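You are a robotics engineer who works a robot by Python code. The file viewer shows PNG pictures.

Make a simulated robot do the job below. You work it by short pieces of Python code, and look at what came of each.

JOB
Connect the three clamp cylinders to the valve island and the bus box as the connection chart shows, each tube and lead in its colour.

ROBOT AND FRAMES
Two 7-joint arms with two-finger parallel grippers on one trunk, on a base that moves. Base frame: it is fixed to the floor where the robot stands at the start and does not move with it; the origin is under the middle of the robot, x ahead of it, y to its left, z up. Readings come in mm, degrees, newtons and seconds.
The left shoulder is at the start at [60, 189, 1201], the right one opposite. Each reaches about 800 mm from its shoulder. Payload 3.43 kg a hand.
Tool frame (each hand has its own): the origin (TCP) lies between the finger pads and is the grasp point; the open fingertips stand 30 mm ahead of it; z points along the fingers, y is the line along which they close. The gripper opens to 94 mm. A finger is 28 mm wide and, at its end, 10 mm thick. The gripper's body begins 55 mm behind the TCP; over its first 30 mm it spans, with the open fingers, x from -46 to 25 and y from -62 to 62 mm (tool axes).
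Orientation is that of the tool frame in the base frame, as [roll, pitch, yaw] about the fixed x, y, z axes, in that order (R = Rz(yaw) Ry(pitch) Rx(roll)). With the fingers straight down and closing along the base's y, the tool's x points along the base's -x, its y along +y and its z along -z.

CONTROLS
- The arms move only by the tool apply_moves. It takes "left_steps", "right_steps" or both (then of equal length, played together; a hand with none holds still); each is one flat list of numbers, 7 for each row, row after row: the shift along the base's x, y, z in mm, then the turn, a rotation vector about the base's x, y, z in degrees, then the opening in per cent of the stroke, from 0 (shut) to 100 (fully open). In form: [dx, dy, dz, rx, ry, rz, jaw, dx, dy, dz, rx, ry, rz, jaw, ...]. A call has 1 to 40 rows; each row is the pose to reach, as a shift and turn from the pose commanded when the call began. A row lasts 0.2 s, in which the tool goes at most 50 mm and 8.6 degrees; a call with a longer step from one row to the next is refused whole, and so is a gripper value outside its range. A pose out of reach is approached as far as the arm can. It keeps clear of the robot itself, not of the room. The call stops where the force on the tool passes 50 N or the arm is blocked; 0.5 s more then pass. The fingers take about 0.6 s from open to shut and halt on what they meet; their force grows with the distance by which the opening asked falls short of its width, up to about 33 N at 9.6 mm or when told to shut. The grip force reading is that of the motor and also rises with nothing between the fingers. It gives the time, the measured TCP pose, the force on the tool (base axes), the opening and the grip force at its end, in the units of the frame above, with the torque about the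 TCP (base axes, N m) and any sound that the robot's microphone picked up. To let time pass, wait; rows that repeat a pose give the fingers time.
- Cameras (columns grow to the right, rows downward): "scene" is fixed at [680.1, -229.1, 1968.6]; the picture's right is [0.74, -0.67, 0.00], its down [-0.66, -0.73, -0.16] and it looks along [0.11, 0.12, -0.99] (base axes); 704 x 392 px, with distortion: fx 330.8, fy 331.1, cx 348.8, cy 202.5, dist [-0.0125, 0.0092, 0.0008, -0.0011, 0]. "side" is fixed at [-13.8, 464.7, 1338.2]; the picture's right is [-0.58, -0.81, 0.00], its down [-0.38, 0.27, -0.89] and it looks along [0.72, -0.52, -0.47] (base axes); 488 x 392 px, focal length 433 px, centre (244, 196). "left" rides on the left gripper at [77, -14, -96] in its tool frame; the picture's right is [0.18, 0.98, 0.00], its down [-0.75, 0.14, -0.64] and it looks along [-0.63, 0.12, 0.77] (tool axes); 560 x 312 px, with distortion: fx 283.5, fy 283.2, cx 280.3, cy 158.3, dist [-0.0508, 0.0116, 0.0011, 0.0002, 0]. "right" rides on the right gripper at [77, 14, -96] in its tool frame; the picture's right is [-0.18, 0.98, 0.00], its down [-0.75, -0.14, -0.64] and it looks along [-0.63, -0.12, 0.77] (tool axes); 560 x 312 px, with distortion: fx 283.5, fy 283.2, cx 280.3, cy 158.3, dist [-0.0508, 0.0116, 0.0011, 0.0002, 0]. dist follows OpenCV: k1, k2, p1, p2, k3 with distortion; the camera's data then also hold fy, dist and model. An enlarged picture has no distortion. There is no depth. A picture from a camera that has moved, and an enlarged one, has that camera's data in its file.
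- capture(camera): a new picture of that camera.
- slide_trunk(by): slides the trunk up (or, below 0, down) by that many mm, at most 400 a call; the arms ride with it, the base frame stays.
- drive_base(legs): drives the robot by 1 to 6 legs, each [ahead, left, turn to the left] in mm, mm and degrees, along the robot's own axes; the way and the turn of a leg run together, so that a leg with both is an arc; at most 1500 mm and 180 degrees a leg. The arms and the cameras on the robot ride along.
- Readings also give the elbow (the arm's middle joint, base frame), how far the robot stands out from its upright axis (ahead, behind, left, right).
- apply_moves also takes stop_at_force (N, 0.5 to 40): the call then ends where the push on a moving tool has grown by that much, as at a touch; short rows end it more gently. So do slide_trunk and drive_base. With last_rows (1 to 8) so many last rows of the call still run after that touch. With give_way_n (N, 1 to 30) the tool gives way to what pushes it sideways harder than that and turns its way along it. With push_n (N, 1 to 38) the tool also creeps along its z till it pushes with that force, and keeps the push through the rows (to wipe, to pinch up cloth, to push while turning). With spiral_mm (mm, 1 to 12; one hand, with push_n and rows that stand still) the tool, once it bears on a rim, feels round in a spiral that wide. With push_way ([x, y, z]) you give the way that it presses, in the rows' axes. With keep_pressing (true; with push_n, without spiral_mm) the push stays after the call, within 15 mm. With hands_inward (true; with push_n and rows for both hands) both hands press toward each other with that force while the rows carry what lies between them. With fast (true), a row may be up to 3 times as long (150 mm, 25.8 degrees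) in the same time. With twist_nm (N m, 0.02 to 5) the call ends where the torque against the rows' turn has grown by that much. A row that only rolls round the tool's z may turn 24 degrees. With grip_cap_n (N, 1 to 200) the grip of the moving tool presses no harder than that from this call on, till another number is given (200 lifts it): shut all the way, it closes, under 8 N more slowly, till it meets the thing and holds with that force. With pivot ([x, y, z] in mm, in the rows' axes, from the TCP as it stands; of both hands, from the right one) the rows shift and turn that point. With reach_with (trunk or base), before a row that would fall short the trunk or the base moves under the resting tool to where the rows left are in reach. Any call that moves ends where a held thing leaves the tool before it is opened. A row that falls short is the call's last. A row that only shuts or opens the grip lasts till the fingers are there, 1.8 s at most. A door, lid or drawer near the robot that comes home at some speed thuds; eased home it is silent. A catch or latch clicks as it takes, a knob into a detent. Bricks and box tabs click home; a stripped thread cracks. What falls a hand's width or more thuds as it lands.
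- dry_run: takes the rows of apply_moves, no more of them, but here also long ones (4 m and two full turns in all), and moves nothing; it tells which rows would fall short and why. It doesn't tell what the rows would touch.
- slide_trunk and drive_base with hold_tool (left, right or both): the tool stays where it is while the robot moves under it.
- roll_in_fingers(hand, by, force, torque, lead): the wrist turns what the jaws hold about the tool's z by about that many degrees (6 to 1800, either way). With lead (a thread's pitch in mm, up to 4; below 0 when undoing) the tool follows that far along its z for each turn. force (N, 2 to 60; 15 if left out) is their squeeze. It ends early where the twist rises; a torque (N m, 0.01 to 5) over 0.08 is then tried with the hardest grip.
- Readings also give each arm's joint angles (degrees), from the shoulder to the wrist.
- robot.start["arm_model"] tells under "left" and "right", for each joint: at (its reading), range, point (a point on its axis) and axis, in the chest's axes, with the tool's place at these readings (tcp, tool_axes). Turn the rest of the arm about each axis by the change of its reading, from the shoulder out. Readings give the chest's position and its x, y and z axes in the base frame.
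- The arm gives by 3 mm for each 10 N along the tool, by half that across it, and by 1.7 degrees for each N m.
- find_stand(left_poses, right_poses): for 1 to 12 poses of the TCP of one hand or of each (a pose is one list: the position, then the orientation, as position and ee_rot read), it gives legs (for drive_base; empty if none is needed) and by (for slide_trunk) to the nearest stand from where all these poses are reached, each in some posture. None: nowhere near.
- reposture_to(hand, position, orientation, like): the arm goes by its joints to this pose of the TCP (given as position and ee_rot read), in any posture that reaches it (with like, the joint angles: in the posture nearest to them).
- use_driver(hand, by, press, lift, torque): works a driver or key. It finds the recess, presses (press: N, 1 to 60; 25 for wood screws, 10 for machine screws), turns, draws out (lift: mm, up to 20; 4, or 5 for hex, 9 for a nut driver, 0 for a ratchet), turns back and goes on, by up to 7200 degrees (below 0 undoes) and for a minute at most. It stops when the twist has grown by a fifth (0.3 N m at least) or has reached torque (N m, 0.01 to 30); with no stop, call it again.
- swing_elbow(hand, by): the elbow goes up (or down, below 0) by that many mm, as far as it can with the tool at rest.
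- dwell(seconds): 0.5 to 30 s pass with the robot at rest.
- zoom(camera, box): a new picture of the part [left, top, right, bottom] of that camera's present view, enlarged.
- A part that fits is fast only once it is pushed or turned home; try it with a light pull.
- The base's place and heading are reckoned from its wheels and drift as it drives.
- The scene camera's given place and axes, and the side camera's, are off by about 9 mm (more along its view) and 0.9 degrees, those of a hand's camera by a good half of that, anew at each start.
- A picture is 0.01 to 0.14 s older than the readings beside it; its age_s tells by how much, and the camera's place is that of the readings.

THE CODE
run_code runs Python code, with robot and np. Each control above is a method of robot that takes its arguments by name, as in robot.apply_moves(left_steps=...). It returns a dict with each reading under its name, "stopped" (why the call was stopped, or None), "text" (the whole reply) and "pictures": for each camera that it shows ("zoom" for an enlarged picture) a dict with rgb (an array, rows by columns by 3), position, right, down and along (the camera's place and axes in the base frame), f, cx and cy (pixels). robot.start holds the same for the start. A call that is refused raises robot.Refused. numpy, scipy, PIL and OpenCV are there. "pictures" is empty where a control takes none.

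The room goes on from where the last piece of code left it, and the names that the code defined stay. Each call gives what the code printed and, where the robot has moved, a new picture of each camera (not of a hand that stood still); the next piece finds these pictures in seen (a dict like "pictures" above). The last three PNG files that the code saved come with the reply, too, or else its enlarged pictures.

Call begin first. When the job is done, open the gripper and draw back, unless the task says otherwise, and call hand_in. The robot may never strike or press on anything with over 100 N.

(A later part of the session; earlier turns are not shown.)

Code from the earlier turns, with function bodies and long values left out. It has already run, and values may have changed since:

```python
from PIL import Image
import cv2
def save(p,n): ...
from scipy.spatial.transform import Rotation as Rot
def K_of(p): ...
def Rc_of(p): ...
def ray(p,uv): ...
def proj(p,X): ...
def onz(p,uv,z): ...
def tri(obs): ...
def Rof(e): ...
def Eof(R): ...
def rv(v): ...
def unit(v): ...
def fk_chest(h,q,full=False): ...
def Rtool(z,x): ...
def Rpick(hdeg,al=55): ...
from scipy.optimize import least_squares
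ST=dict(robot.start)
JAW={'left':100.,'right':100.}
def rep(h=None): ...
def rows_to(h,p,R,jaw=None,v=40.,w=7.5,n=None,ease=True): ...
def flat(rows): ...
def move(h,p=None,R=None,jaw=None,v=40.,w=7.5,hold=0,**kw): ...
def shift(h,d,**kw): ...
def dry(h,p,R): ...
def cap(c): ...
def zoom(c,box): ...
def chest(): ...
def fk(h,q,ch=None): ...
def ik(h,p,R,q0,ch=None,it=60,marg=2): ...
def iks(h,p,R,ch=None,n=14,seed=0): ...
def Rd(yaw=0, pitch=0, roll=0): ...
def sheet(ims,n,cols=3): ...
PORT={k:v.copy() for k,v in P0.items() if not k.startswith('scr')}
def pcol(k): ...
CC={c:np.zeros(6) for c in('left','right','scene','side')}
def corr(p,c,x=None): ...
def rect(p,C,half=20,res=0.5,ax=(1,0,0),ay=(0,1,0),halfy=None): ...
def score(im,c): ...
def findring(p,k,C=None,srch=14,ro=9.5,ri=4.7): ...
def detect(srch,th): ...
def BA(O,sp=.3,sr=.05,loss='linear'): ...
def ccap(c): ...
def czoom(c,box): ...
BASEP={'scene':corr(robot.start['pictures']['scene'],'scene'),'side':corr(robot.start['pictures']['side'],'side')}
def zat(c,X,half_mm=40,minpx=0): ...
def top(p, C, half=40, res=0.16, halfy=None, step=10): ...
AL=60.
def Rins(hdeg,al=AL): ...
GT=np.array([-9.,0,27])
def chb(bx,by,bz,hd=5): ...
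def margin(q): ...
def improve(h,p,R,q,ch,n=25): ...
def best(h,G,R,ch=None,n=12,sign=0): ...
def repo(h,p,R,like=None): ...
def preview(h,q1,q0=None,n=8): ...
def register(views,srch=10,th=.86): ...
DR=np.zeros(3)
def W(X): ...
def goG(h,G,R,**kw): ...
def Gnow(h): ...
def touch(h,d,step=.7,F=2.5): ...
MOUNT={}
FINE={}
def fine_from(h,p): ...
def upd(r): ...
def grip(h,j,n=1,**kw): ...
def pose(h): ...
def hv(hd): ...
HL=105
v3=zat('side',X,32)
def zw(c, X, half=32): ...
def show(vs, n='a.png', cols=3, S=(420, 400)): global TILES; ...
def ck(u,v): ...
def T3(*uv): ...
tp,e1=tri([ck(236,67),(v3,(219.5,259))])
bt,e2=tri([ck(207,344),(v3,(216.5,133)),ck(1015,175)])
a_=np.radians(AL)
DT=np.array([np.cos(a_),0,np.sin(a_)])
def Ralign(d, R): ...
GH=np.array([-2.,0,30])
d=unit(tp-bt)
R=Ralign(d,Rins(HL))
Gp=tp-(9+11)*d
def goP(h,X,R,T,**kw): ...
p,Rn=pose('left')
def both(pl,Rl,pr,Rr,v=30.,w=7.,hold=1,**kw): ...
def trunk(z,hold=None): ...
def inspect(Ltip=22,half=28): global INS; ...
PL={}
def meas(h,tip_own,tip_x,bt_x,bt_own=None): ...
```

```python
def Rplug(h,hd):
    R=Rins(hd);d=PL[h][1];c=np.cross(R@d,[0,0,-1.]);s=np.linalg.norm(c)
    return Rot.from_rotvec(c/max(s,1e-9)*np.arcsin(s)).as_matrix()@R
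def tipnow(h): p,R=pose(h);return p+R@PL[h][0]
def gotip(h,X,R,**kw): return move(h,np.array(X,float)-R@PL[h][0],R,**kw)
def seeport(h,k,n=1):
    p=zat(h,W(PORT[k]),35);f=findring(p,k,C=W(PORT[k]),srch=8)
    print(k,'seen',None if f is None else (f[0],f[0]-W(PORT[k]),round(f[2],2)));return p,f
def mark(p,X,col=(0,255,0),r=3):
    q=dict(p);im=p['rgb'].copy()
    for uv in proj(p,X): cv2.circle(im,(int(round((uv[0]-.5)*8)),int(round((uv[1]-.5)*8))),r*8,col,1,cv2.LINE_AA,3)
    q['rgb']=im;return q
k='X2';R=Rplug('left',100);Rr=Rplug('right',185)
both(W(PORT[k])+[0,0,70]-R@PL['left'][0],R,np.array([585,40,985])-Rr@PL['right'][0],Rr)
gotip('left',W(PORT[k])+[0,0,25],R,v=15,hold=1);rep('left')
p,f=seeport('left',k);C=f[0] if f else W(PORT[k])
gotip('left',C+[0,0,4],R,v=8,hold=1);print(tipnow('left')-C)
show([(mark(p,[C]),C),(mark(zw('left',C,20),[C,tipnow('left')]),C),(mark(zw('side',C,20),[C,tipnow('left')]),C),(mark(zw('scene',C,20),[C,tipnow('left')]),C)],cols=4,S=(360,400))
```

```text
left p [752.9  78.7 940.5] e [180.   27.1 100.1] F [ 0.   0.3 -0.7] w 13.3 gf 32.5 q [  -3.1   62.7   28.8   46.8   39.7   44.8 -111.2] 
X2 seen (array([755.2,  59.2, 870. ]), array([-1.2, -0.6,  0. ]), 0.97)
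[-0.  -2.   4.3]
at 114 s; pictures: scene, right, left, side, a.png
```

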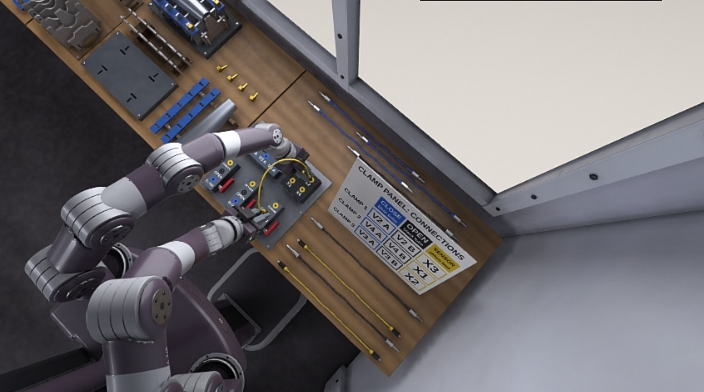

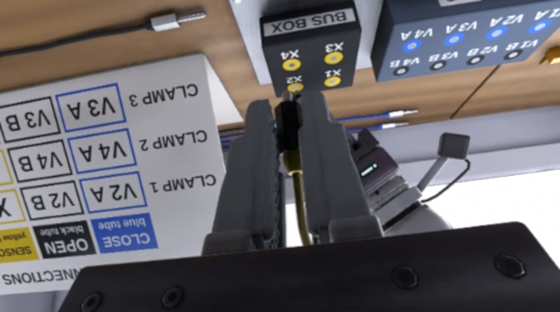

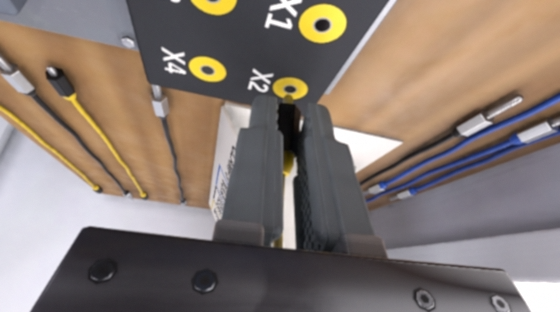

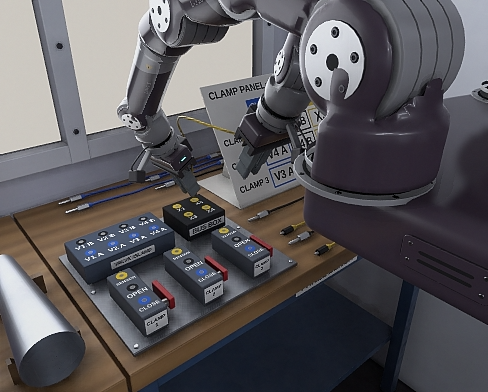

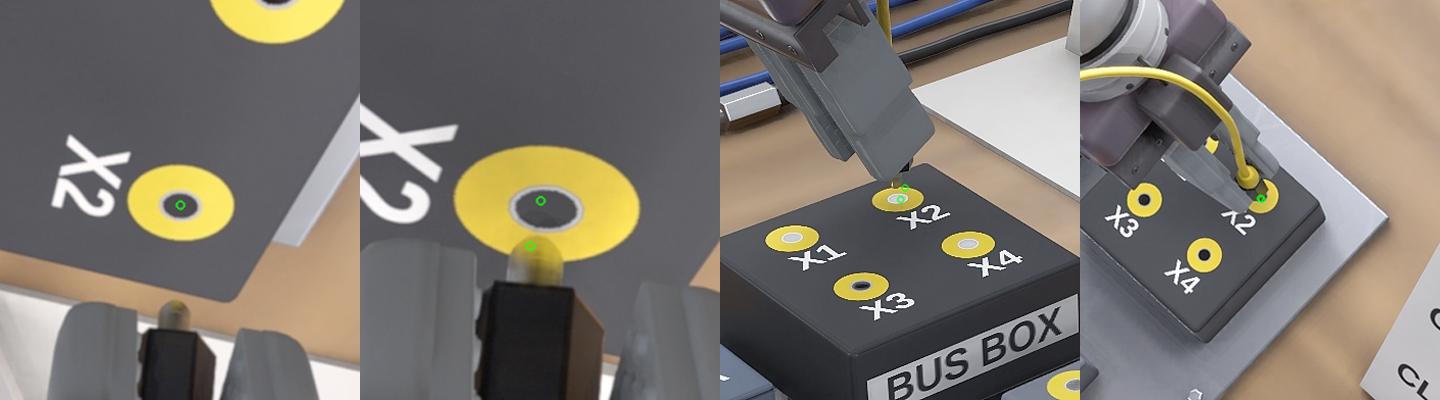

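```python
USED=set()
def locate(h,verbose=True,extra=()):
    """tool pose in the panel's (true) frame from the rings that the hand's camera sees"""
    raw=robot.capture(camera=h)['pictures'][h];FINE[h]=fine_from(h,raw)
    p=corr(raw,h);obs=[]
    for k in PORT:
        if k in USED: continue
        f=findring(p,k,C=W(PORT[k]),srch=6)
        if f and f[2]>(.9 if pcol(k)!='k' else .82): obs.append((k,f[1]))
    if len(obs)<2:
        print('locate: only',[o[0] for o in obs]);return None
    X=np.array([W(PORT[o[0]]) for o in obs]);U=np.array([o[1] for o in obs])
    def cam(x):
        q=dict(p);q['position']=p['position']+x[:3];R2=rv(x[3:])@Rc_of(p);q['right'],q['down'],q['along']=R2.T;return q
    f=lambda x:np.r_[((proj(cam(x),X)-U)/.2).ravel(),x/np.array([3,3,.7,.1,.1,.2])]
    s=least_squares(f,np.zeros(6),loss='soft_l1');x=s.x;res=np.linalg.norm(proj(cam(x),X)-U,axis=1)
    T,R=FINE[h];T=p['position']+x[:3]+rv(x[3:])@(T-p['position']);R=rv(x[3:])@R
    if verbose: print('  fix',x,[(o[0],round(float(e),1)) for o,e in zip(obs,res)])
    return T,R
def err(h,k,verbose=True):
    L=locate(h,verbose)
    if L is None: L=pose(h)
    return L[0]+L[1]@PL[h][0]-W(PORT[k])
def meas(h,tip_own,tip_x,bt_x,bt_own=None):
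    p0,R0=INS[h]
    def tray(uv):
        o,v=ray(*ck(*uv));return R0.T@(o-p0),R0.T@v
    def onplane(uv,y=0):
        o,v=tray(uv);return o+v*(y-o[1])/v[1]
    pc,uv=ck(*tip_own);o,v=ray(pc,uv);Rn=Rc_of(pc)@rv(CC[h][3:]).T   # own ray, exact in the tool frame
    Rt=Rn@MOUNT[h][1].T;o=MOUNT[h][0]+MOUNT[h][1]@CC[h][:3];v=Rt.T@v
    o2,v2=tray(tip_x);s=np.linalg.lstsq(np.array([v,-v2]).T,o2-o,rcond=None)[0];t=o+v*s[0]
    t2=onplane(tip_x);b2=onplane(bt_x)
    print(h,'tip',t,'gap',np.linalg.norm(t-o2-v2*s[1]).round(1),'tip on y=0',t2,'boot on y=0',b2,'len',np.linalg.norm(t2-b2).round(1),'angle from z',np.degrees(np.arctan2(*(t2-b2)[[0,2]])).round(1))
    PL[h]=(t,unit(t2-b2))
print(PL)
e=err('left','X2');print(e)
shift('left',[-e[0],-e[1],0],hold=1);e=err('left','X2');print(e)
r=touch('left',[0,0,-e[2]-11],step=.6,F=3);print(r['stopped']);rep('left');print(err('left','X2'))
C=W(PORT['X2']);show([(zw('left',C,20),C),(zw('side',C,20),C),(zw('right',C,20),C)],S=(400,400))
```

```text
{'left': (array([ 4.8,  0.2, 51.4]), array([0.5, 0. , 0.9])), 'right': (array([ 5.4, -0.4, 50.6]), array([0.5, 0. , 0.9]))}
  fix [-0.1  1.6  0.1 -0.   0.   0.1] [('X1', 0.0), ('X2', 0.0), ('X4', 0.0)]
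[-0.4 -0.4  4.4]
  fix [ 0.3  1.4  0.3 -0.  -0.   0. ] [('X1', 0.0), ('X2', 0.1), ('X4', 0.0)]
[-0.2  0.9  4.4]
stopped in row 16 (left hand): the force on the tool changed by as much as was asked; the commanded pose now lies on the row's line, as far along as the tool got
left p [753.1  77.6 914.2] e [179.8  27.6 100. ] F [ 0.9 -1.9  1. ] w 13.2 gf 33.5 q [  -3.2   67.6   28.3   43.5   41.2   44.  -112.8] STOP stopped in row 16 (left hand): the force on the tool changed by as much as was asked; the commanded pose now lies on the row's line, as far along as the tool got
  fix [ 1.3  1.2 -0.4  0.  -0.   0. ] [('X1', 0.0), ('X4', 0.0)]
[ 0.2 -0.2 -3. ]
at 118 s; pictures: scene, left, side, a.png
```

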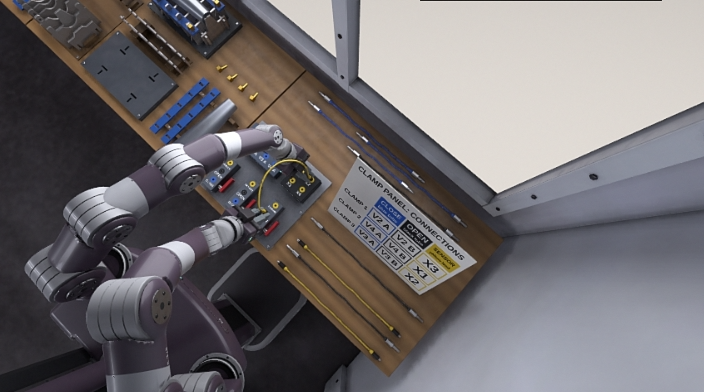

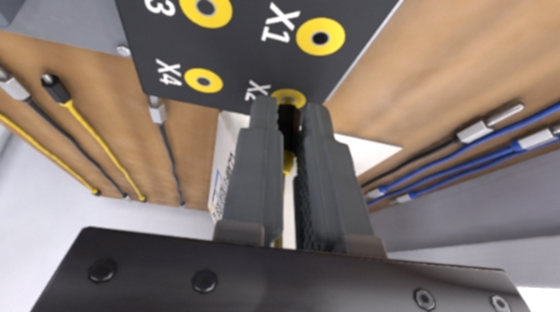

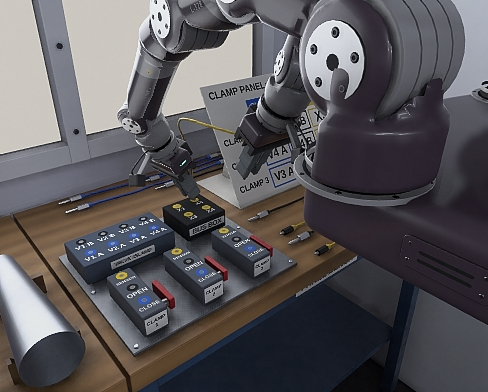

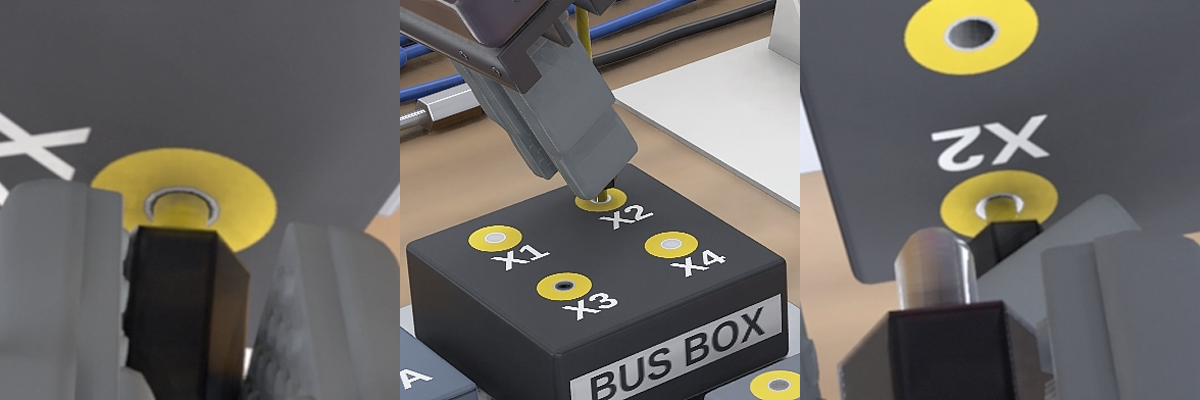

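```python
def snd(r): return [l for l in r['text'].split('\n') if any(w in l.lower() for w in('sound','click','heard','microphone','snap'))]
def stepz(h,dz,n=3,dxy=(0,0)):
    r=upd(robot.apply_moves(**{h+'_steps':[dxy[0],dxy[1],dz,0,0,0,JAW[h]]*n}));return r
for i in range(10):
    r=stepz('left',-1,dxy=(0,-.5) if i==0 else (0,0));F=np.array(r['left_contact_force'])
    print(i,F,r['left_moment'],err('left','X2',False),r['left_gripper_width'],snd(r),r['stopped'])
    if F[2]>20 or abs(F[:2]).max()>10: break
print(r['text'])
show([(zw('left',C,20),C),(zw('side',C,20),C),(zw('right',C,20),C)],S=(400,400))
```

```text
0 [ 1.  -1.6  1.1] [-0.04, -0.02, 0.01] [ 0.2 -0.2 -2.9] 13.2 [] None
1 [ 0.5 -1.9  2.7] [-0.17, -0.05, 0.04] [ 0.2 -0.2 -3. ] 13.2 [] None
2 [0.8 0.  3.9] [-0.09, -0.08, 0.0] [ 0.2 -0.  -3.4] 13.2 [] None
3 [ 2.  -0.9  4.7] [-0.14, -0.08, 0.04] [ 0.2 -0.2 -4.4] 13.2 [] None
4 [-0.9  1.   7. ] [-0.12, -0.03, -0.01] [ 0.2 -0.3 -4.9] 13.2 [] None
5 [1.5 0.5 7.9] [-0.13, -0.06, 0.0] [ 0.3 -0.2 -5.4] 13.2 [] None
6 [ 0.1 -0.2  8.5] [-0.16, -0.06, 0.04] [ 0.3 -0.2 -5.4] 13.2 [] None
7 [-0.2 -0.2 10.7] [-0.21, -0.06, 0.0] [ 0.3 -0.1 -6. ] 13.2 [] None
8 [ 0.8 -0.1 11.4] [-0.24, -0.04, 0.01] [ 0.4 -0.1 -6.3] 13.2 [] None
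9 [ 1.1 -0.9  8.6] [-0.18, -0.04, -0.02] [ 0.3  0.  -8.4] 13.2 [] None
time: 125.1
left_position: [752.3, 77.7, 909.1]
left_ee_rot: [179.7, 27.8, 99.9]
left_contact_force: [1.1, -0.9, 8.6]
left_mean force: [0.65, -0.88, 9.6]
left_moment: [-0.18, -0.04, -0.02]
left_gripper_width: 13.2
left_grip_force: 33.4
left_joint angles: [-3.1, 69.0, 27.9, 42.5, 41.5, 44.1, -113.2]
left_elbow: [533.8, 163.3, 1275.5]
right_position: [563.0, 40.6, 1029.7]
right_ee_rot: [179.9, 30.9, -174.9]
right_contact_force: [-0.2, 0.0, -0.2]
right_mean force: [0.05, 0.18, -0.03]
right_moment: [0.01, 0.0, 0.0]
right_gripper_width: 13.5
right_grip_force: 32.5
right_joint angles: [-47.4, 16.6, 50.0, 96.1, 78.1, -22.7, -34.2]
right_elbow: [385.5, -58.5, 1453.0]
left joints allow a turn about the tool's z of: [60.0, -290.0]
trunk travel left (down, up): [-843.0, 147.0]
robot x, y, heading: [189.7, -41.4, 4.9]
stands out: [621.0, 260.0, 263.0, 281.0]
chest position: [187.4, -39.9, 1270.2]
chest axes: [[0.9962, 0.0865, -0.0011], [-0.0865, 0.9962, -0.0004], [0.0011, 0.0005, 1.0]]
at 125 s; pictures: scene, left, side, a.png
```

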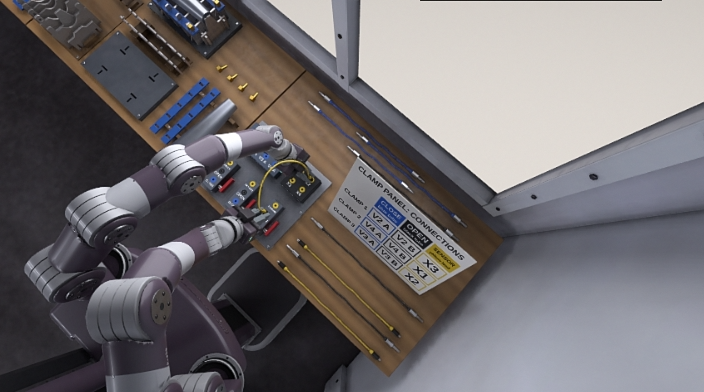

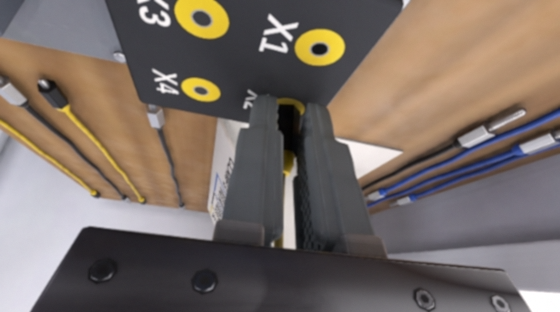

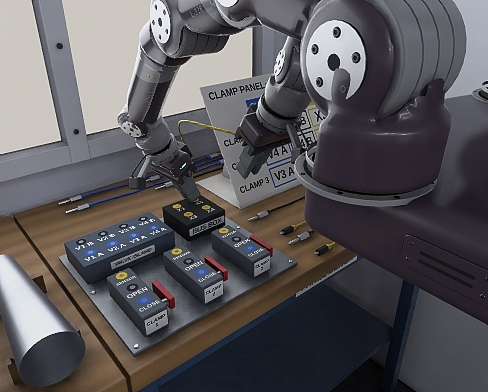

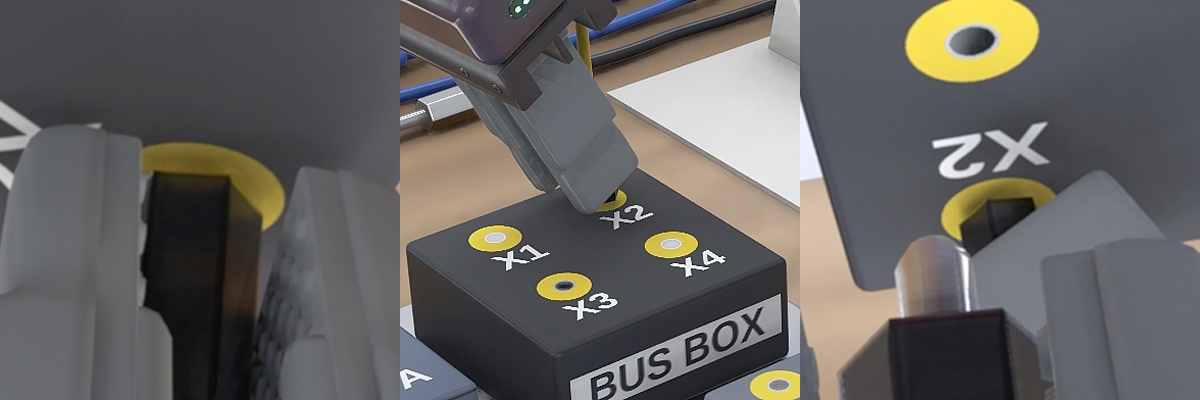

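```python
def MF(r,h): return np.array(r.get(h+'_mean force',r[h+'_contact_force']))
for i in range(6):
    r=stepz('left',-1);F=MF(r,'left')
    print(i,F,r['left_moment'],err('left','X2',False),r['left_gripper_width'],snd(r),r['stopped'])
    if F[2]>18 or abs(F[:2]).max()>10: break
a=zw('left',C,20)
for i in range(14):
    r=stepz('left',2.5 if F[2]>6 else .8);F=MF(r,'left')
    print('up',i,F,err('left','X2',False),snd(r),r['stopped'])
    if F[2]<-3.5: break
show([(a,C),(zw('left',C,20),C),(zw('right',C,20),C)],S=(400,400))
```

```text
0 [ 0.6 -1.1  8.9] [-0.18, -0.04, 0.02] [ 0.3 -0.  -8.4] 13.2 [] None
1 [ 0.1 -0.1  8.7] [-0.18, -0.06, -0.01] [ 0.4 -0.1 -9.4] 13.2 ['heard: snap'] None
2 [-0.  -0.2 10.4] [-0.16, -0.06, -0.01] [  0.4  -0.2 -10. ] 13.2 [] None
3 [-1.  -0.4 13.6] [-0.23, -0.01, -0.05] [  0.5  -0.2 -10. ] 13.2 [] None
4 [-2.1  0.4 15.8] [-0.25, 0.08, -0.05] [  0.6  -0.2 -10.1] 13.2 [] None
5 [-1.  -0.2 18.1] [-0.27, 0.05, -0.11] [  0.7  -0.3 -10.1] 13.2 [] None
up 0 [-0.8 -0.9 11.4] [  0.6  -0.3 -10.3] [] None
up 1 [-0.6 -1.8  7.1] [  0.6  -0.2 -10.3] [] None
up 2 [ 1.1 -1.6  0.4] [  0.6  -0.2 -10.2] [] None
up 3 [ 1.3 -2.2  0.1] [  0.6  -0.2 -10.2] [] None
up 4 [ 2.6 -0.1 -2. ] [  0.6  -0.2 -10.1] [] None
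up 5 [ 3.  -0.1 -3.6] [  0.6  -0.1 -10.1] [] None
at 134 s; pictures: scene, side, a.png
```

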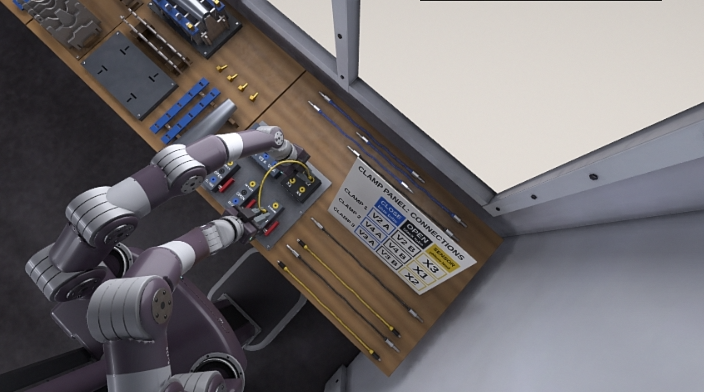

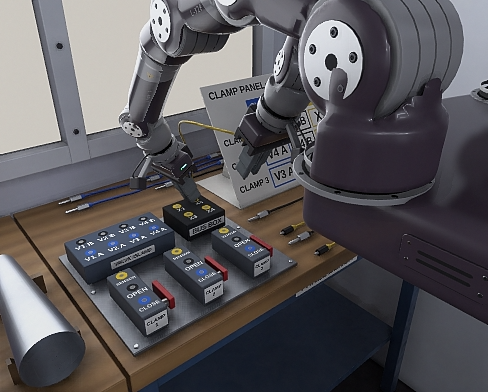

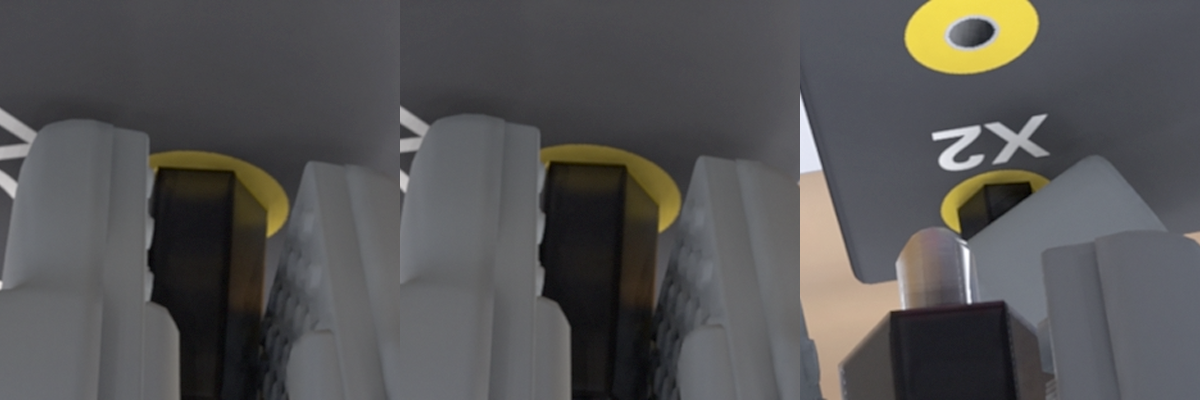

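```python
def release(h,jaw=28,back=45):
    F=MF(upd(robot.dwell(seconds=.5)),h)
    stepz(h,float(np.clip(F[2]/2.8,-3,3)),2)
    grip(h,jaw,2);p,R=pose(h);hz=unit([-R[0,2],-R[1,2],0])
    move(h,p+hz*back*.6+[0,0,back*.5],None,v=10)
    return hz
def approach(h,k,hd,high=25):
    R=Rplug(h,hd);C=W(PORT[k])
    gotip(h,C+[0,0,high],R,v=15,hold=1)
    e=err(h,k);print('at hover',e)
    shift(h,-e+[0,0,4],v=6,hold=1)
    for i in range(3):
        e=err(h,k,False);print('  e',e)
        if np.hypot(*e[:2])<.6: break
        shift(h,[-e[0]*.8,-e[1]*.8,0],hold=1)
    return e
hz=release('left');USED.add('X2');shift('left',hz*70+[0,0,60],v=25);rep('left')
DR[:2]+=[-.3,-1.2]
R=Rplug('right',185);gotip('right',W(PORT['C3s'])+[0,0,60],R,v=20)
approach('right','C3s',185);rep('right')
C=W(PORT['C3s']);show([(zw('right',C,20),C),(zw('side',C,20),C),(zw('left',C,20),C)],S=(400,400))
```

```text
left p [734.9 171.8 990.4] e [179.8  27.6 100.1] F [-0.5 -0.3  0. ] w 26.1 gf 0.0 q [   7.9   52.8   31.5   52.4   36.7   50.6 -118.3] 
  fix [-0.2  1.  -0.2  0.   0.  -0.1] [('C2s', 0.0), ('C3s', 0.0)]
at hover [-0.   0.8 24.8]
  e [ 0.4 -0.3  3.3]
right p [587.8  73.1 919.4] e [-179.6   31.5 -174.9] F [ 0.  -0.7 -0.5] w 13.5 gf 33.5 q [-47.7  40.2  52.7  73.   71.4 -24.3 -26.5]
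at 142 s; pictures: scene, right, left, side, a.png
```

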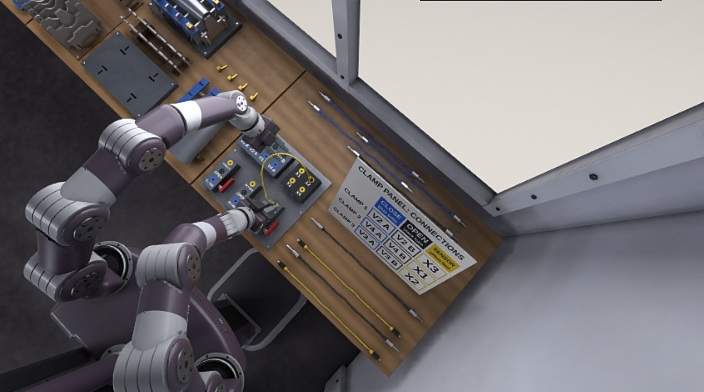

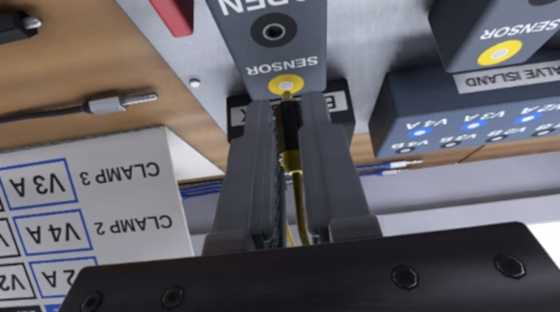

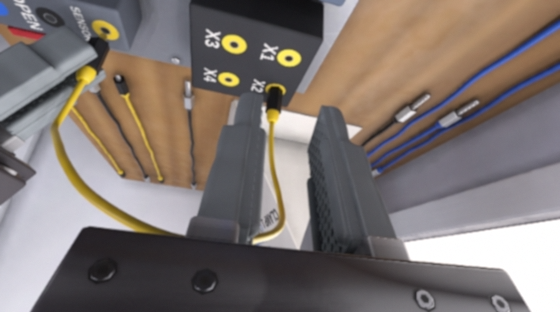

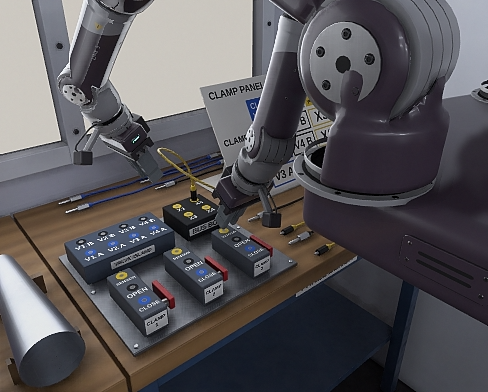

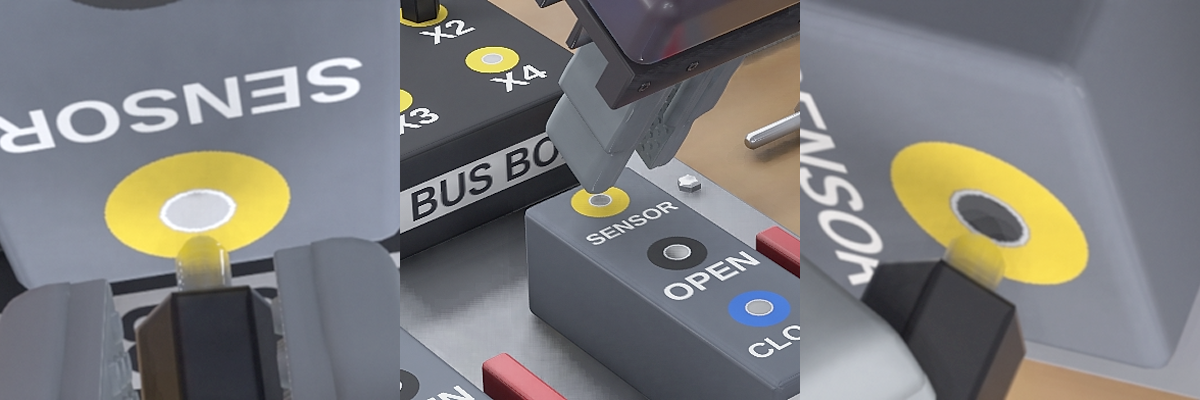

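```python
def depth(h,k):
    return -(tipnow(h)-W(PORT[k]))[2]
def insert(h,k,full,Fmax=18,step=1.5,verbose=True):
    snap=False;log=[];dxy=np.zeros(2)
    for i in range(45):
        d=depth(h,k);st=step if (d<4 or d>full-8) else 2.5
        r=stepz(h,-st,3,dxy);F=MF(r,h);d=depth(h,k);s=snd(r);snap|=any('snap' in x for x in s)
        log.append('%.1f:%s%s'%(d,np.round(F).astype(int),'*'+str(s) if s else ''))
        dxy=np.clip(F[:2]*.12,-.6,.6)*(np.abs(F[:2])>1.8) if d>2 else np.zeros(2)
        if r['stopped']: print('STOP',r['stopped']);break
        if F[2]>7 and d<1.5: print('on the rim');break
        if F[2]>Fmax or np.hypot(*F[:2])>9: break
        if snap and F[2]>Fmax-4 and d>full-1.5: break
    if verbose: print(' '.join(log))
    print(k,'snap',snap,'depth',round(d,1),'F',F);return snap
def pull(h,k,Fp=3.5):
    F=MF(upd(robot.dwell(seconds=.5)),h);d0=depth(h,k)
    for i in range(14):
        r=stepz(h,float(np.clip((F[2]+1)/3.2,.8,4)));F=MF(r,h)
        if F[2]<-Fp or d0-depth(h,k)>3: break
    print('pull',F,'depth',round(d0,1),'->',round(depth(h,k),1),snd(r));return F[2]<-Fp and d0-depth(h,k)<2
ok=insert('right','C3s',10)
if ok: ok=pull('right','C3s')
show([(zw('right',C,20),C),(zw('side',C,20),C),(zw('left',C,20),C)],S=(400,400))
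if ok:
    hz=release('right');USED.add('C3s');shift('right',hz*50+[0,0,70],v=25)
    shift('left',[-60,130,80],v=30)
```

```text
-1.4:[0 0 0] -1.0:[0 0 0] 0.2:[0 1 0] 1.9:[-2  1  2] 2.8:[-2  1  3] 3.3:[-1 -1  5] 4.4:[-1 -2  7] 4.7:[-2 -1  9] 5.0:[-1  0 10] 8.1:[ 0 -1  9] 9.4:[ 0 -1  9]*['heard: snap'] 10.1:[-1 -2 13] 10.1:[-2 -3 16]
C3s snap True depth 10.1 F [-2.4 -2.9 15.9]
pull [ 1.4  1.4 -3.8] depth 10.1 -> 10.7 []
at 160 s; pictures: scene, right, left, side, a.png
```

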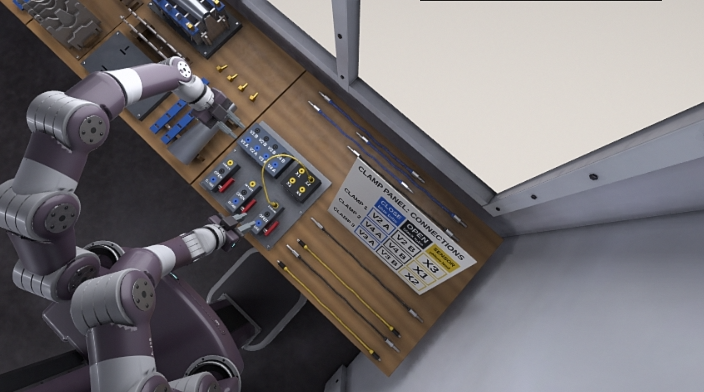

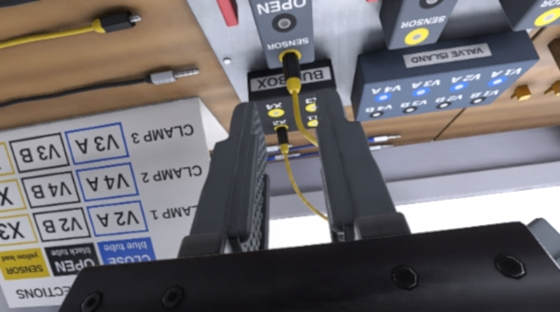

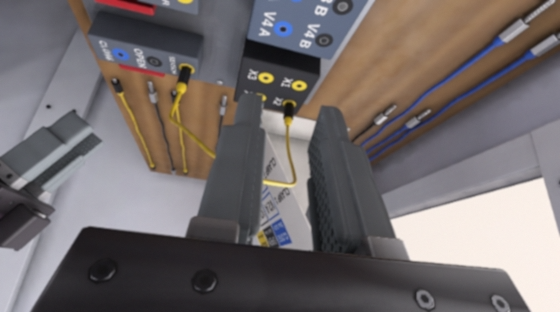

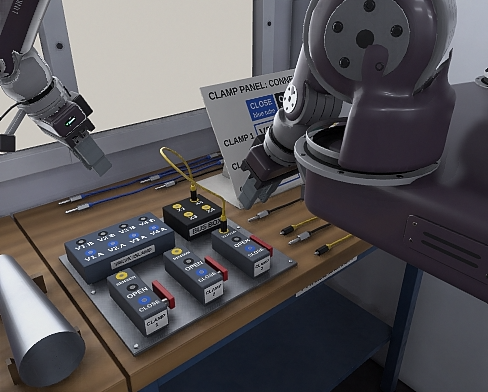

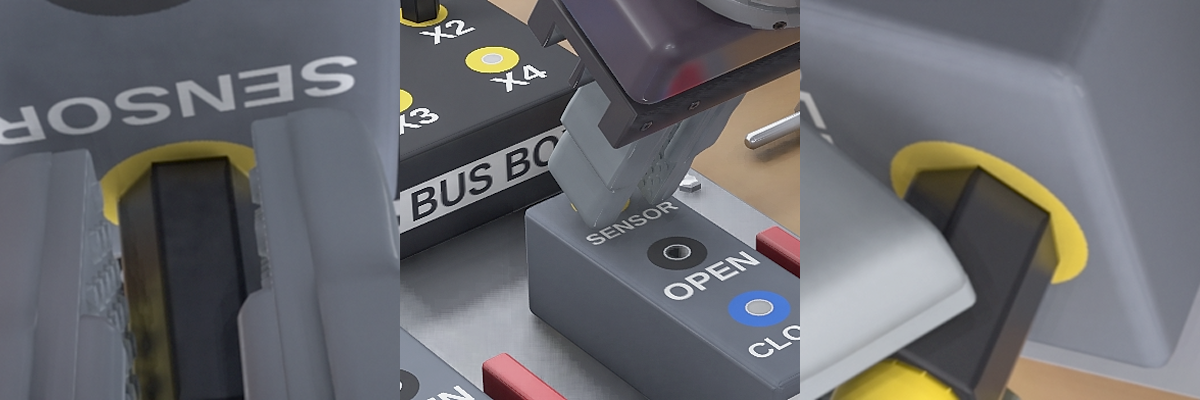

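```python
shift('right',[0,-120,170],v=35);move('left',[620,300,1150],None)
trunk(1380);rep()
R=Rins(105);q=best('left',[600,250,1200],R,n=16,sign=-1);print(q);preview('left',q,n=6)
QPICK=np.array([20.8,9.2,32.8,112.3,-121.6,-71.5,-154.5]);preview('right',QPICK,n=6)
print(best('right',[640,-180,1290],Rins(185),n=16,sign=-1),best('left',[675,-135,985],Rins(105),n=16,sign=-1))
```

```text
left p [ 636.2  295.  1213.7] e [179.8  27.6 100.1] F [ 0.5 -0.3 -0.4] w 26.1 gf 0.0 q [  26.    43.2    3.4   92.1   31.5   55.9 -132.2] 
right p [ 512.2  -54.2 1257.6] e [-179.7   31.4 -174.9] F [1.  0.1 0.4] w 26.4 gf 0.1 q [-43.1  -7.7  30.3 133.7  89.4 -21.  -50.8] 
[  27.4   31.1   13.6  100.6 -142.2  -51.1   44.3]
0.0 tip [ 637.  281. 1186.] cam [ 615.  406. 1262.] wrist [ 617.  388. 1394.] z [ 1. -5. -9.]
0.17 tip [ 620.  384. 1160.] cam [ 588.  457. 1284.] wrist [ 609.  385. 1395.] z [  0.  -0. -10.]
0.33 tip [ 653.  456. 1178.] cam [ 591.  484. 1309.] wrist [ 601.  382. 1395.] z [ 2.  3. -9.]
0.5 tip [ 708.  460. 1207.] cam [ 614.  486. 1318.] wrist [ 593.  379. 1396.] z [ 5.  3. -8.]
0.67 tip [ 737.  398. 1218.] cam [ 635.  460. 1305.] wrist [ 585.  376. 1396.] z [ 6.  1. -8.]
0.83 tip [ 702.  312. 1207.] cam [ 625.  415. 1279.] wrist [ 576.  373. 1396.] z [ 5. -3. -8.]
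1.0 tip [ 598.  256. 1193.] cam [ 565.  381. 1263.] wrist [ 568.  370. 1396.] z [ 1. -5. -9.]
0.0 tip [ 526.  -53. 1231.] cam [ 395.  -64. 1299.] wrist [ 404.  -63. 1432.] z [ 5.  0. -9.]
0.17 tip [ 616.  -69. 1269.] cam [ 488. -130. 1312.] wrist [ 443.  -82. 1428.] z [ 7.  1. -7.]
0.33 tip [ 681.  -63. 1311.] cam [ 583. -163. 1356.] wrist [ 480. -111. 1424.] z [ 9.  2. -5.]
0.5 tip [ 707.  -44. 1339.] cam [ 645. -159. 1406.] wrist [ 512. -149. 1418.] z [ 8.  4. -3.]
0.67 tip [ 688.  -30. 1340.] cam [ 656. -138. 1435.] wrist [ 537. -195. 1412.] z [ 6.  7. -3.]
0.83 tip [ 628.  -44. 1315.] cam [ 616. -133. 1432.] wrist [ 552. -247. 1406.] z [ 3.  9. -4.]
1.0 tip [ 538. -102. 1280.] cam [ 545. -172. 1410.] wrist [ 556. -305. 1398.] z [-1.  9. -5.]
None [ -27.3   62.    29.9   62.1 -105.   -24.2   57.8]
at 164 s; pictures: scene, right, left, side
```

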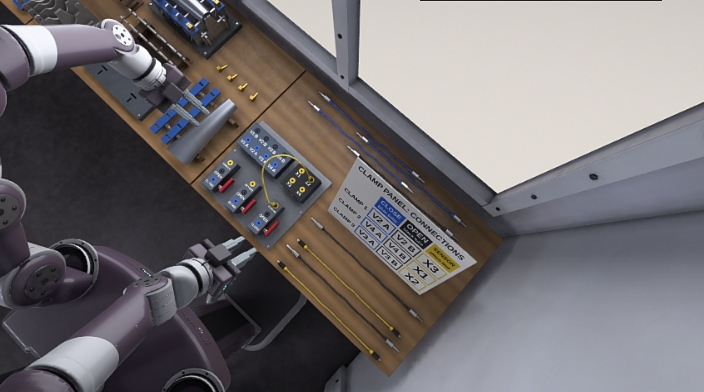

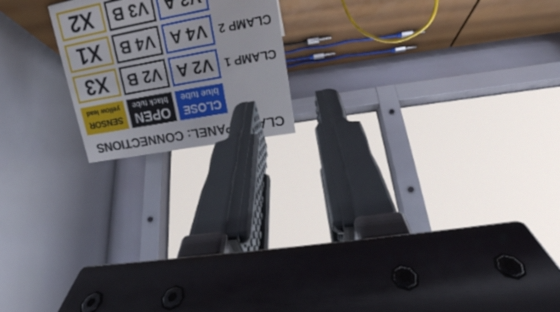

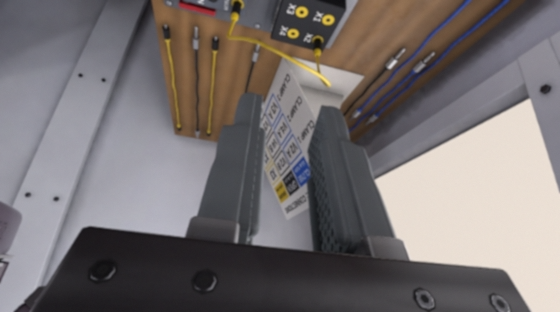

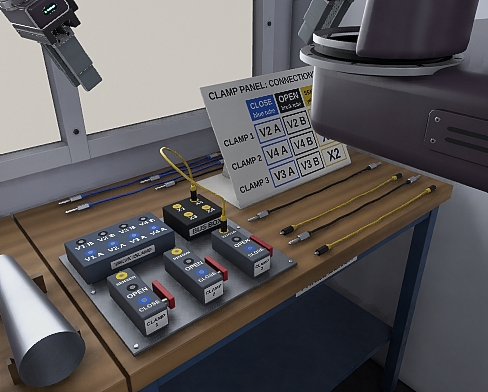

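```python
def repoG(h,G,R,like):
    q,ok=ik(h,np.array(G,float)-R@GT,R,like)
    return repo(h,np.array(G,float)-R@GT,R,q if ok else like)
def relc(d): c,A=chest();return c+A@np.array(d,float)
QLPARK=np.array([27.4,20,13.6,110,-142.2,-55,44.3])
def parkL(re=False):
    G=relc([400,270,-90]);R=Rins(112)
    if re: repoG('left',G,R,QLPARK)
    else: goG('left',G,R,v=35)
parkL(True);rep('left')
def toPick():
    repoG('right',relc([346,-102,-106]),Rpick(95,AL),QPICK)
toPick();rep('right')
trunk(1100)
def hoverpick(X,hd=95,half=45):
    goG('right',np.array([X[0],X[1]-6,880.]),Rpick(hd,AL),hold=2,jaw=30);rep('right')
    b=zat('right',[X[0],X[1],826.3],half*.8);Image.fromarray(top(b,[X[0],X[1],826.3],half,res=.12,halfy=20)).save('a.png')
hoverpick([588,-76])
print(best('right',[620,-140,1290],Rins(160),(chest()[0]+[0,0,300],chest()[1]),n=16,sign=-1))
```

```text
left p [ 554.7  285.2 1304. ] e [-179.7   30.   112.3] F [-0.1 -0.4  0. ] w 26.1 gf 0.2 q [  33.3   24.2   -3.4  116.2 -145.4  -57.5   51.3] 
right p [ 541.4 -128.6 1289. ] e [179.9 -60.   94.9] F [-0.5  0.4 -1. ] w 26.4 gf 0.0 q [  20.9    8.1   37.   109.8 -121.2  -71.2 -155.4] 
right p [ 589.  -101.2  901.3] e [-179.5  -60.    94.6] F [ 0.2  0.4 -0.1] w 28.3 gf 0.0 q [  14.5   29.7   42.1   92.6 -112.4  -65.2 -163.1] 
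[-22.    2.3  19.  126.1 116.3 -24.  -75.5]
at 178 s; pictures: scene, right, left, side, a.png
```

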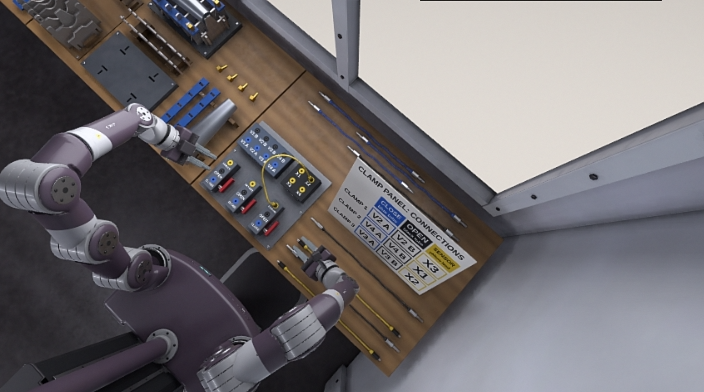

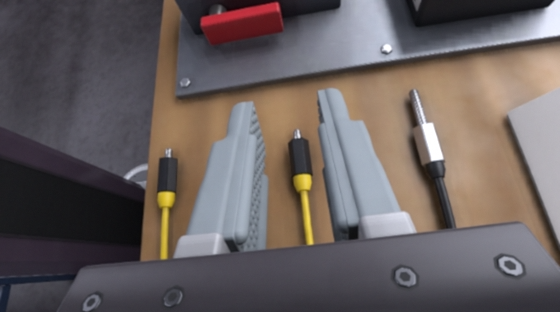

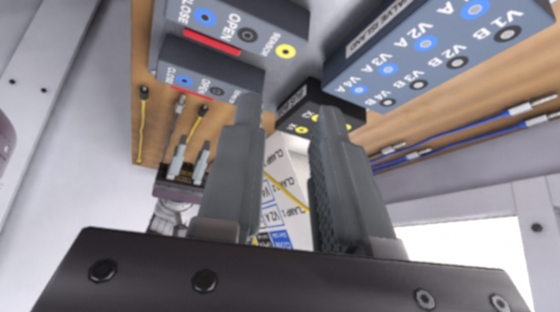

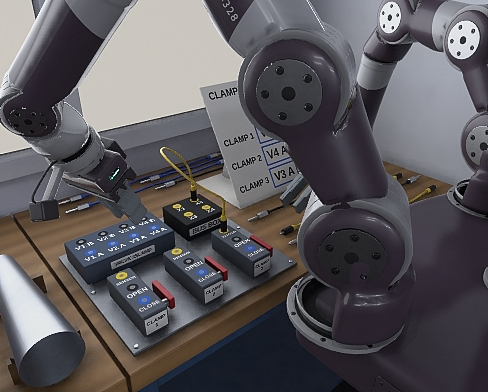

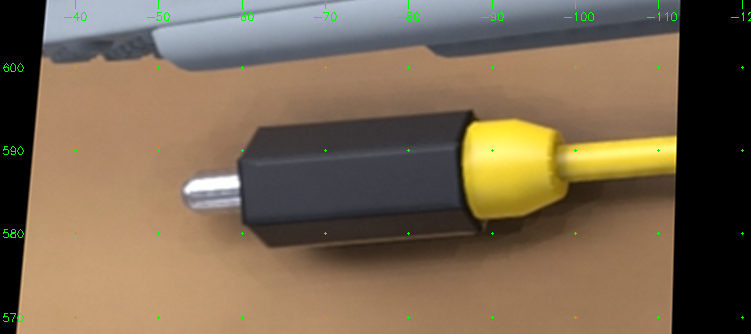

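```python
def parkL(re=False):
    G=relc([380,430,-70]);R=Rins(135)
    if re: repoG('left',G,R,QLPARK)
    else: goG('left',G,R,v=35)
def pick(tip,boot,back):
    d=unit([tip[0]-boot[0],tip[1]-boot[1],0]);hd=np.degrees(np.arctan2(d[1],d[0]))
    G=np.array([tip[0],tip[1],826.])-back*d;R=Rpick(hd,AL)
    goG('right',G+[0,0,16],R,v=15,hold=1);goG('right',G+[0,0,5],R,v=6,hold=1)
    r=touch('right',[0,0,-10]);print('touch',bool(r['stopped']),G,Gnow('right'))
    grip('right',0,2);rep('right')
    shift('right',[0,0,40],v=12);print('width',ST['right_gripper_width'])
    return ST['right_gripper_width']>8
QHANG=np.array([-22,2.3,19,126,116,-24,-75.5])
def lift_hang(Gh=(620,-140,1290)):
    goG('right',[590,-135,985],Rpick(95,AL),v=25)
    trunk(1400)
    R=Rins(160);q,ok=ik('right',np.array(Gh)-R@GT,R,QHANG)
    q0=np.array(ST['right_joint angles']);qm=(q0+q)/2;Tm,Rm=fk('right',qm)
    pm=np.array([690,-110,1345.])-Rm@GT;qm2,ok=ik('right',pm,Rm,qm)
    repo('right',pm,Rm,qm2);repo('right',np.array(Gh)-R@GT,R,q);rep('right')
parkL()
if pick((585.2,-52.6),(588.5,-99),26):
    lift_hang();upd(robot.dwell(seconds=2))
    X=np.array([655,-140,990.]);show([(zw('side',X,90),X),(zw('scene',X,90),X)],S=(500,400))
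```

```text
touch True [587.  -78.5 826. ] [586.9 -77.5 826.6]
right p [588.  -95.9 848.3] e [-179.6  -60.1   93.7] F [-0.4 -1.1 -0.4] w 13.4 gf 32.9 q [  13.8   37.9   45.2   86.8 -108.2  -62.8 -168.7] 
width 13.4
right p [ 599.9 -131.7 1309.6] e [-179.7   30.1  160.5] F [-0.2  0.2  0. ] w 13.4 gf 32.9 q [-22.3  -0.8  25.9 122.5 115.7 -24.2 -75. ]
at 202 s; pictures: scene, right, left, side, a.png
```

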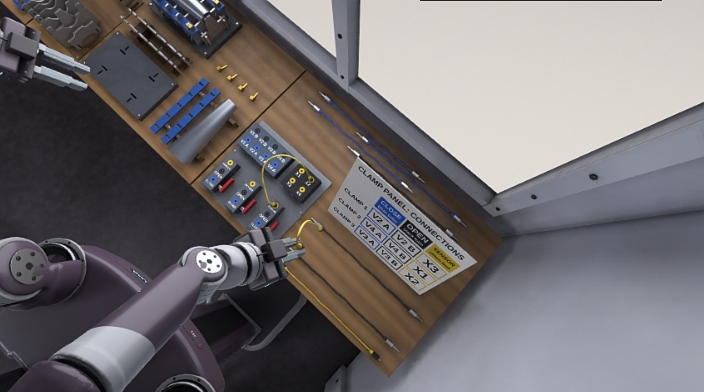

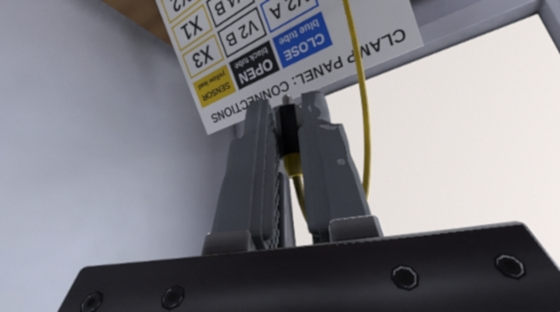

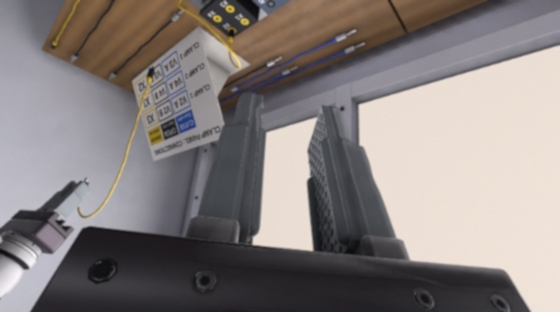

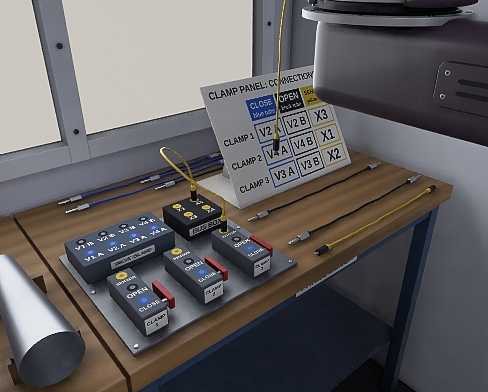

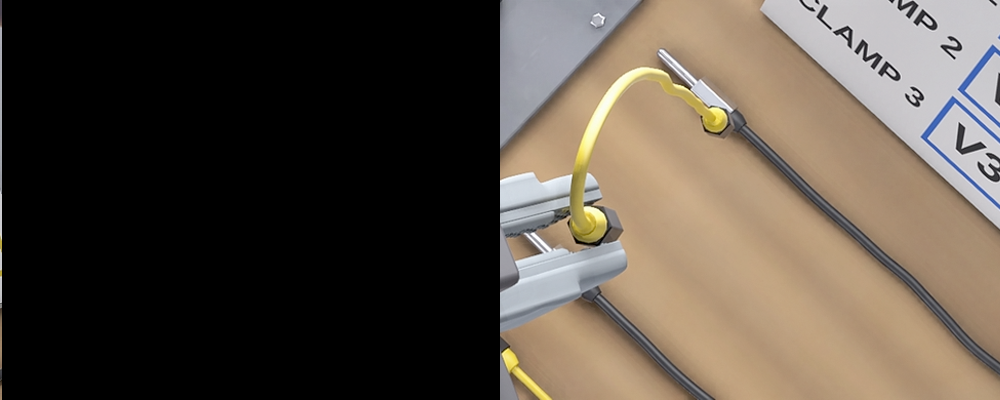

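```python
def viewhang(X,HL=105,half=34):
    R=Rins(HL);global VS
    vs=zw('side',X,half)
    goG('left',[X[0]-20,X[1]+190,max(1130,X[2]+60)],R,jaw=50,v=35)
    goG('left',X+55*hv(HL)+[0,0,50],R,v=30)
    goG('left',X+50*hv(HL)+[0,0,8],R,hold=2,v=20);rep('left')
    show([(zw('left',X,half),X),(vs,X),(zw('scene',X,half),X)],S=(400,440))
X,e=tri([(BASEP['side'],(276,146)),(BASEP['scene'],(321,228))]);X=W(X);print(X,e)
shift('right',[0,0,20],v=10);X=X+[0,0,20];upd(robot.dwell(seconds=2))
viewhang(X)
```

```text
[ 670.9 -101.1  989.8] [1.4, 1.4]
left p [ 650.6  -30.7 1037.1] e [-179.8   30.   104.9] F [-0.2 -0.5 -0.8] w 47.4 gf 0.1 q [-17.4  63.6  17.7  84.3 -89.4 -26.4  30. ]
at 212 s; pictures: scene, right, left, side, a.png
```

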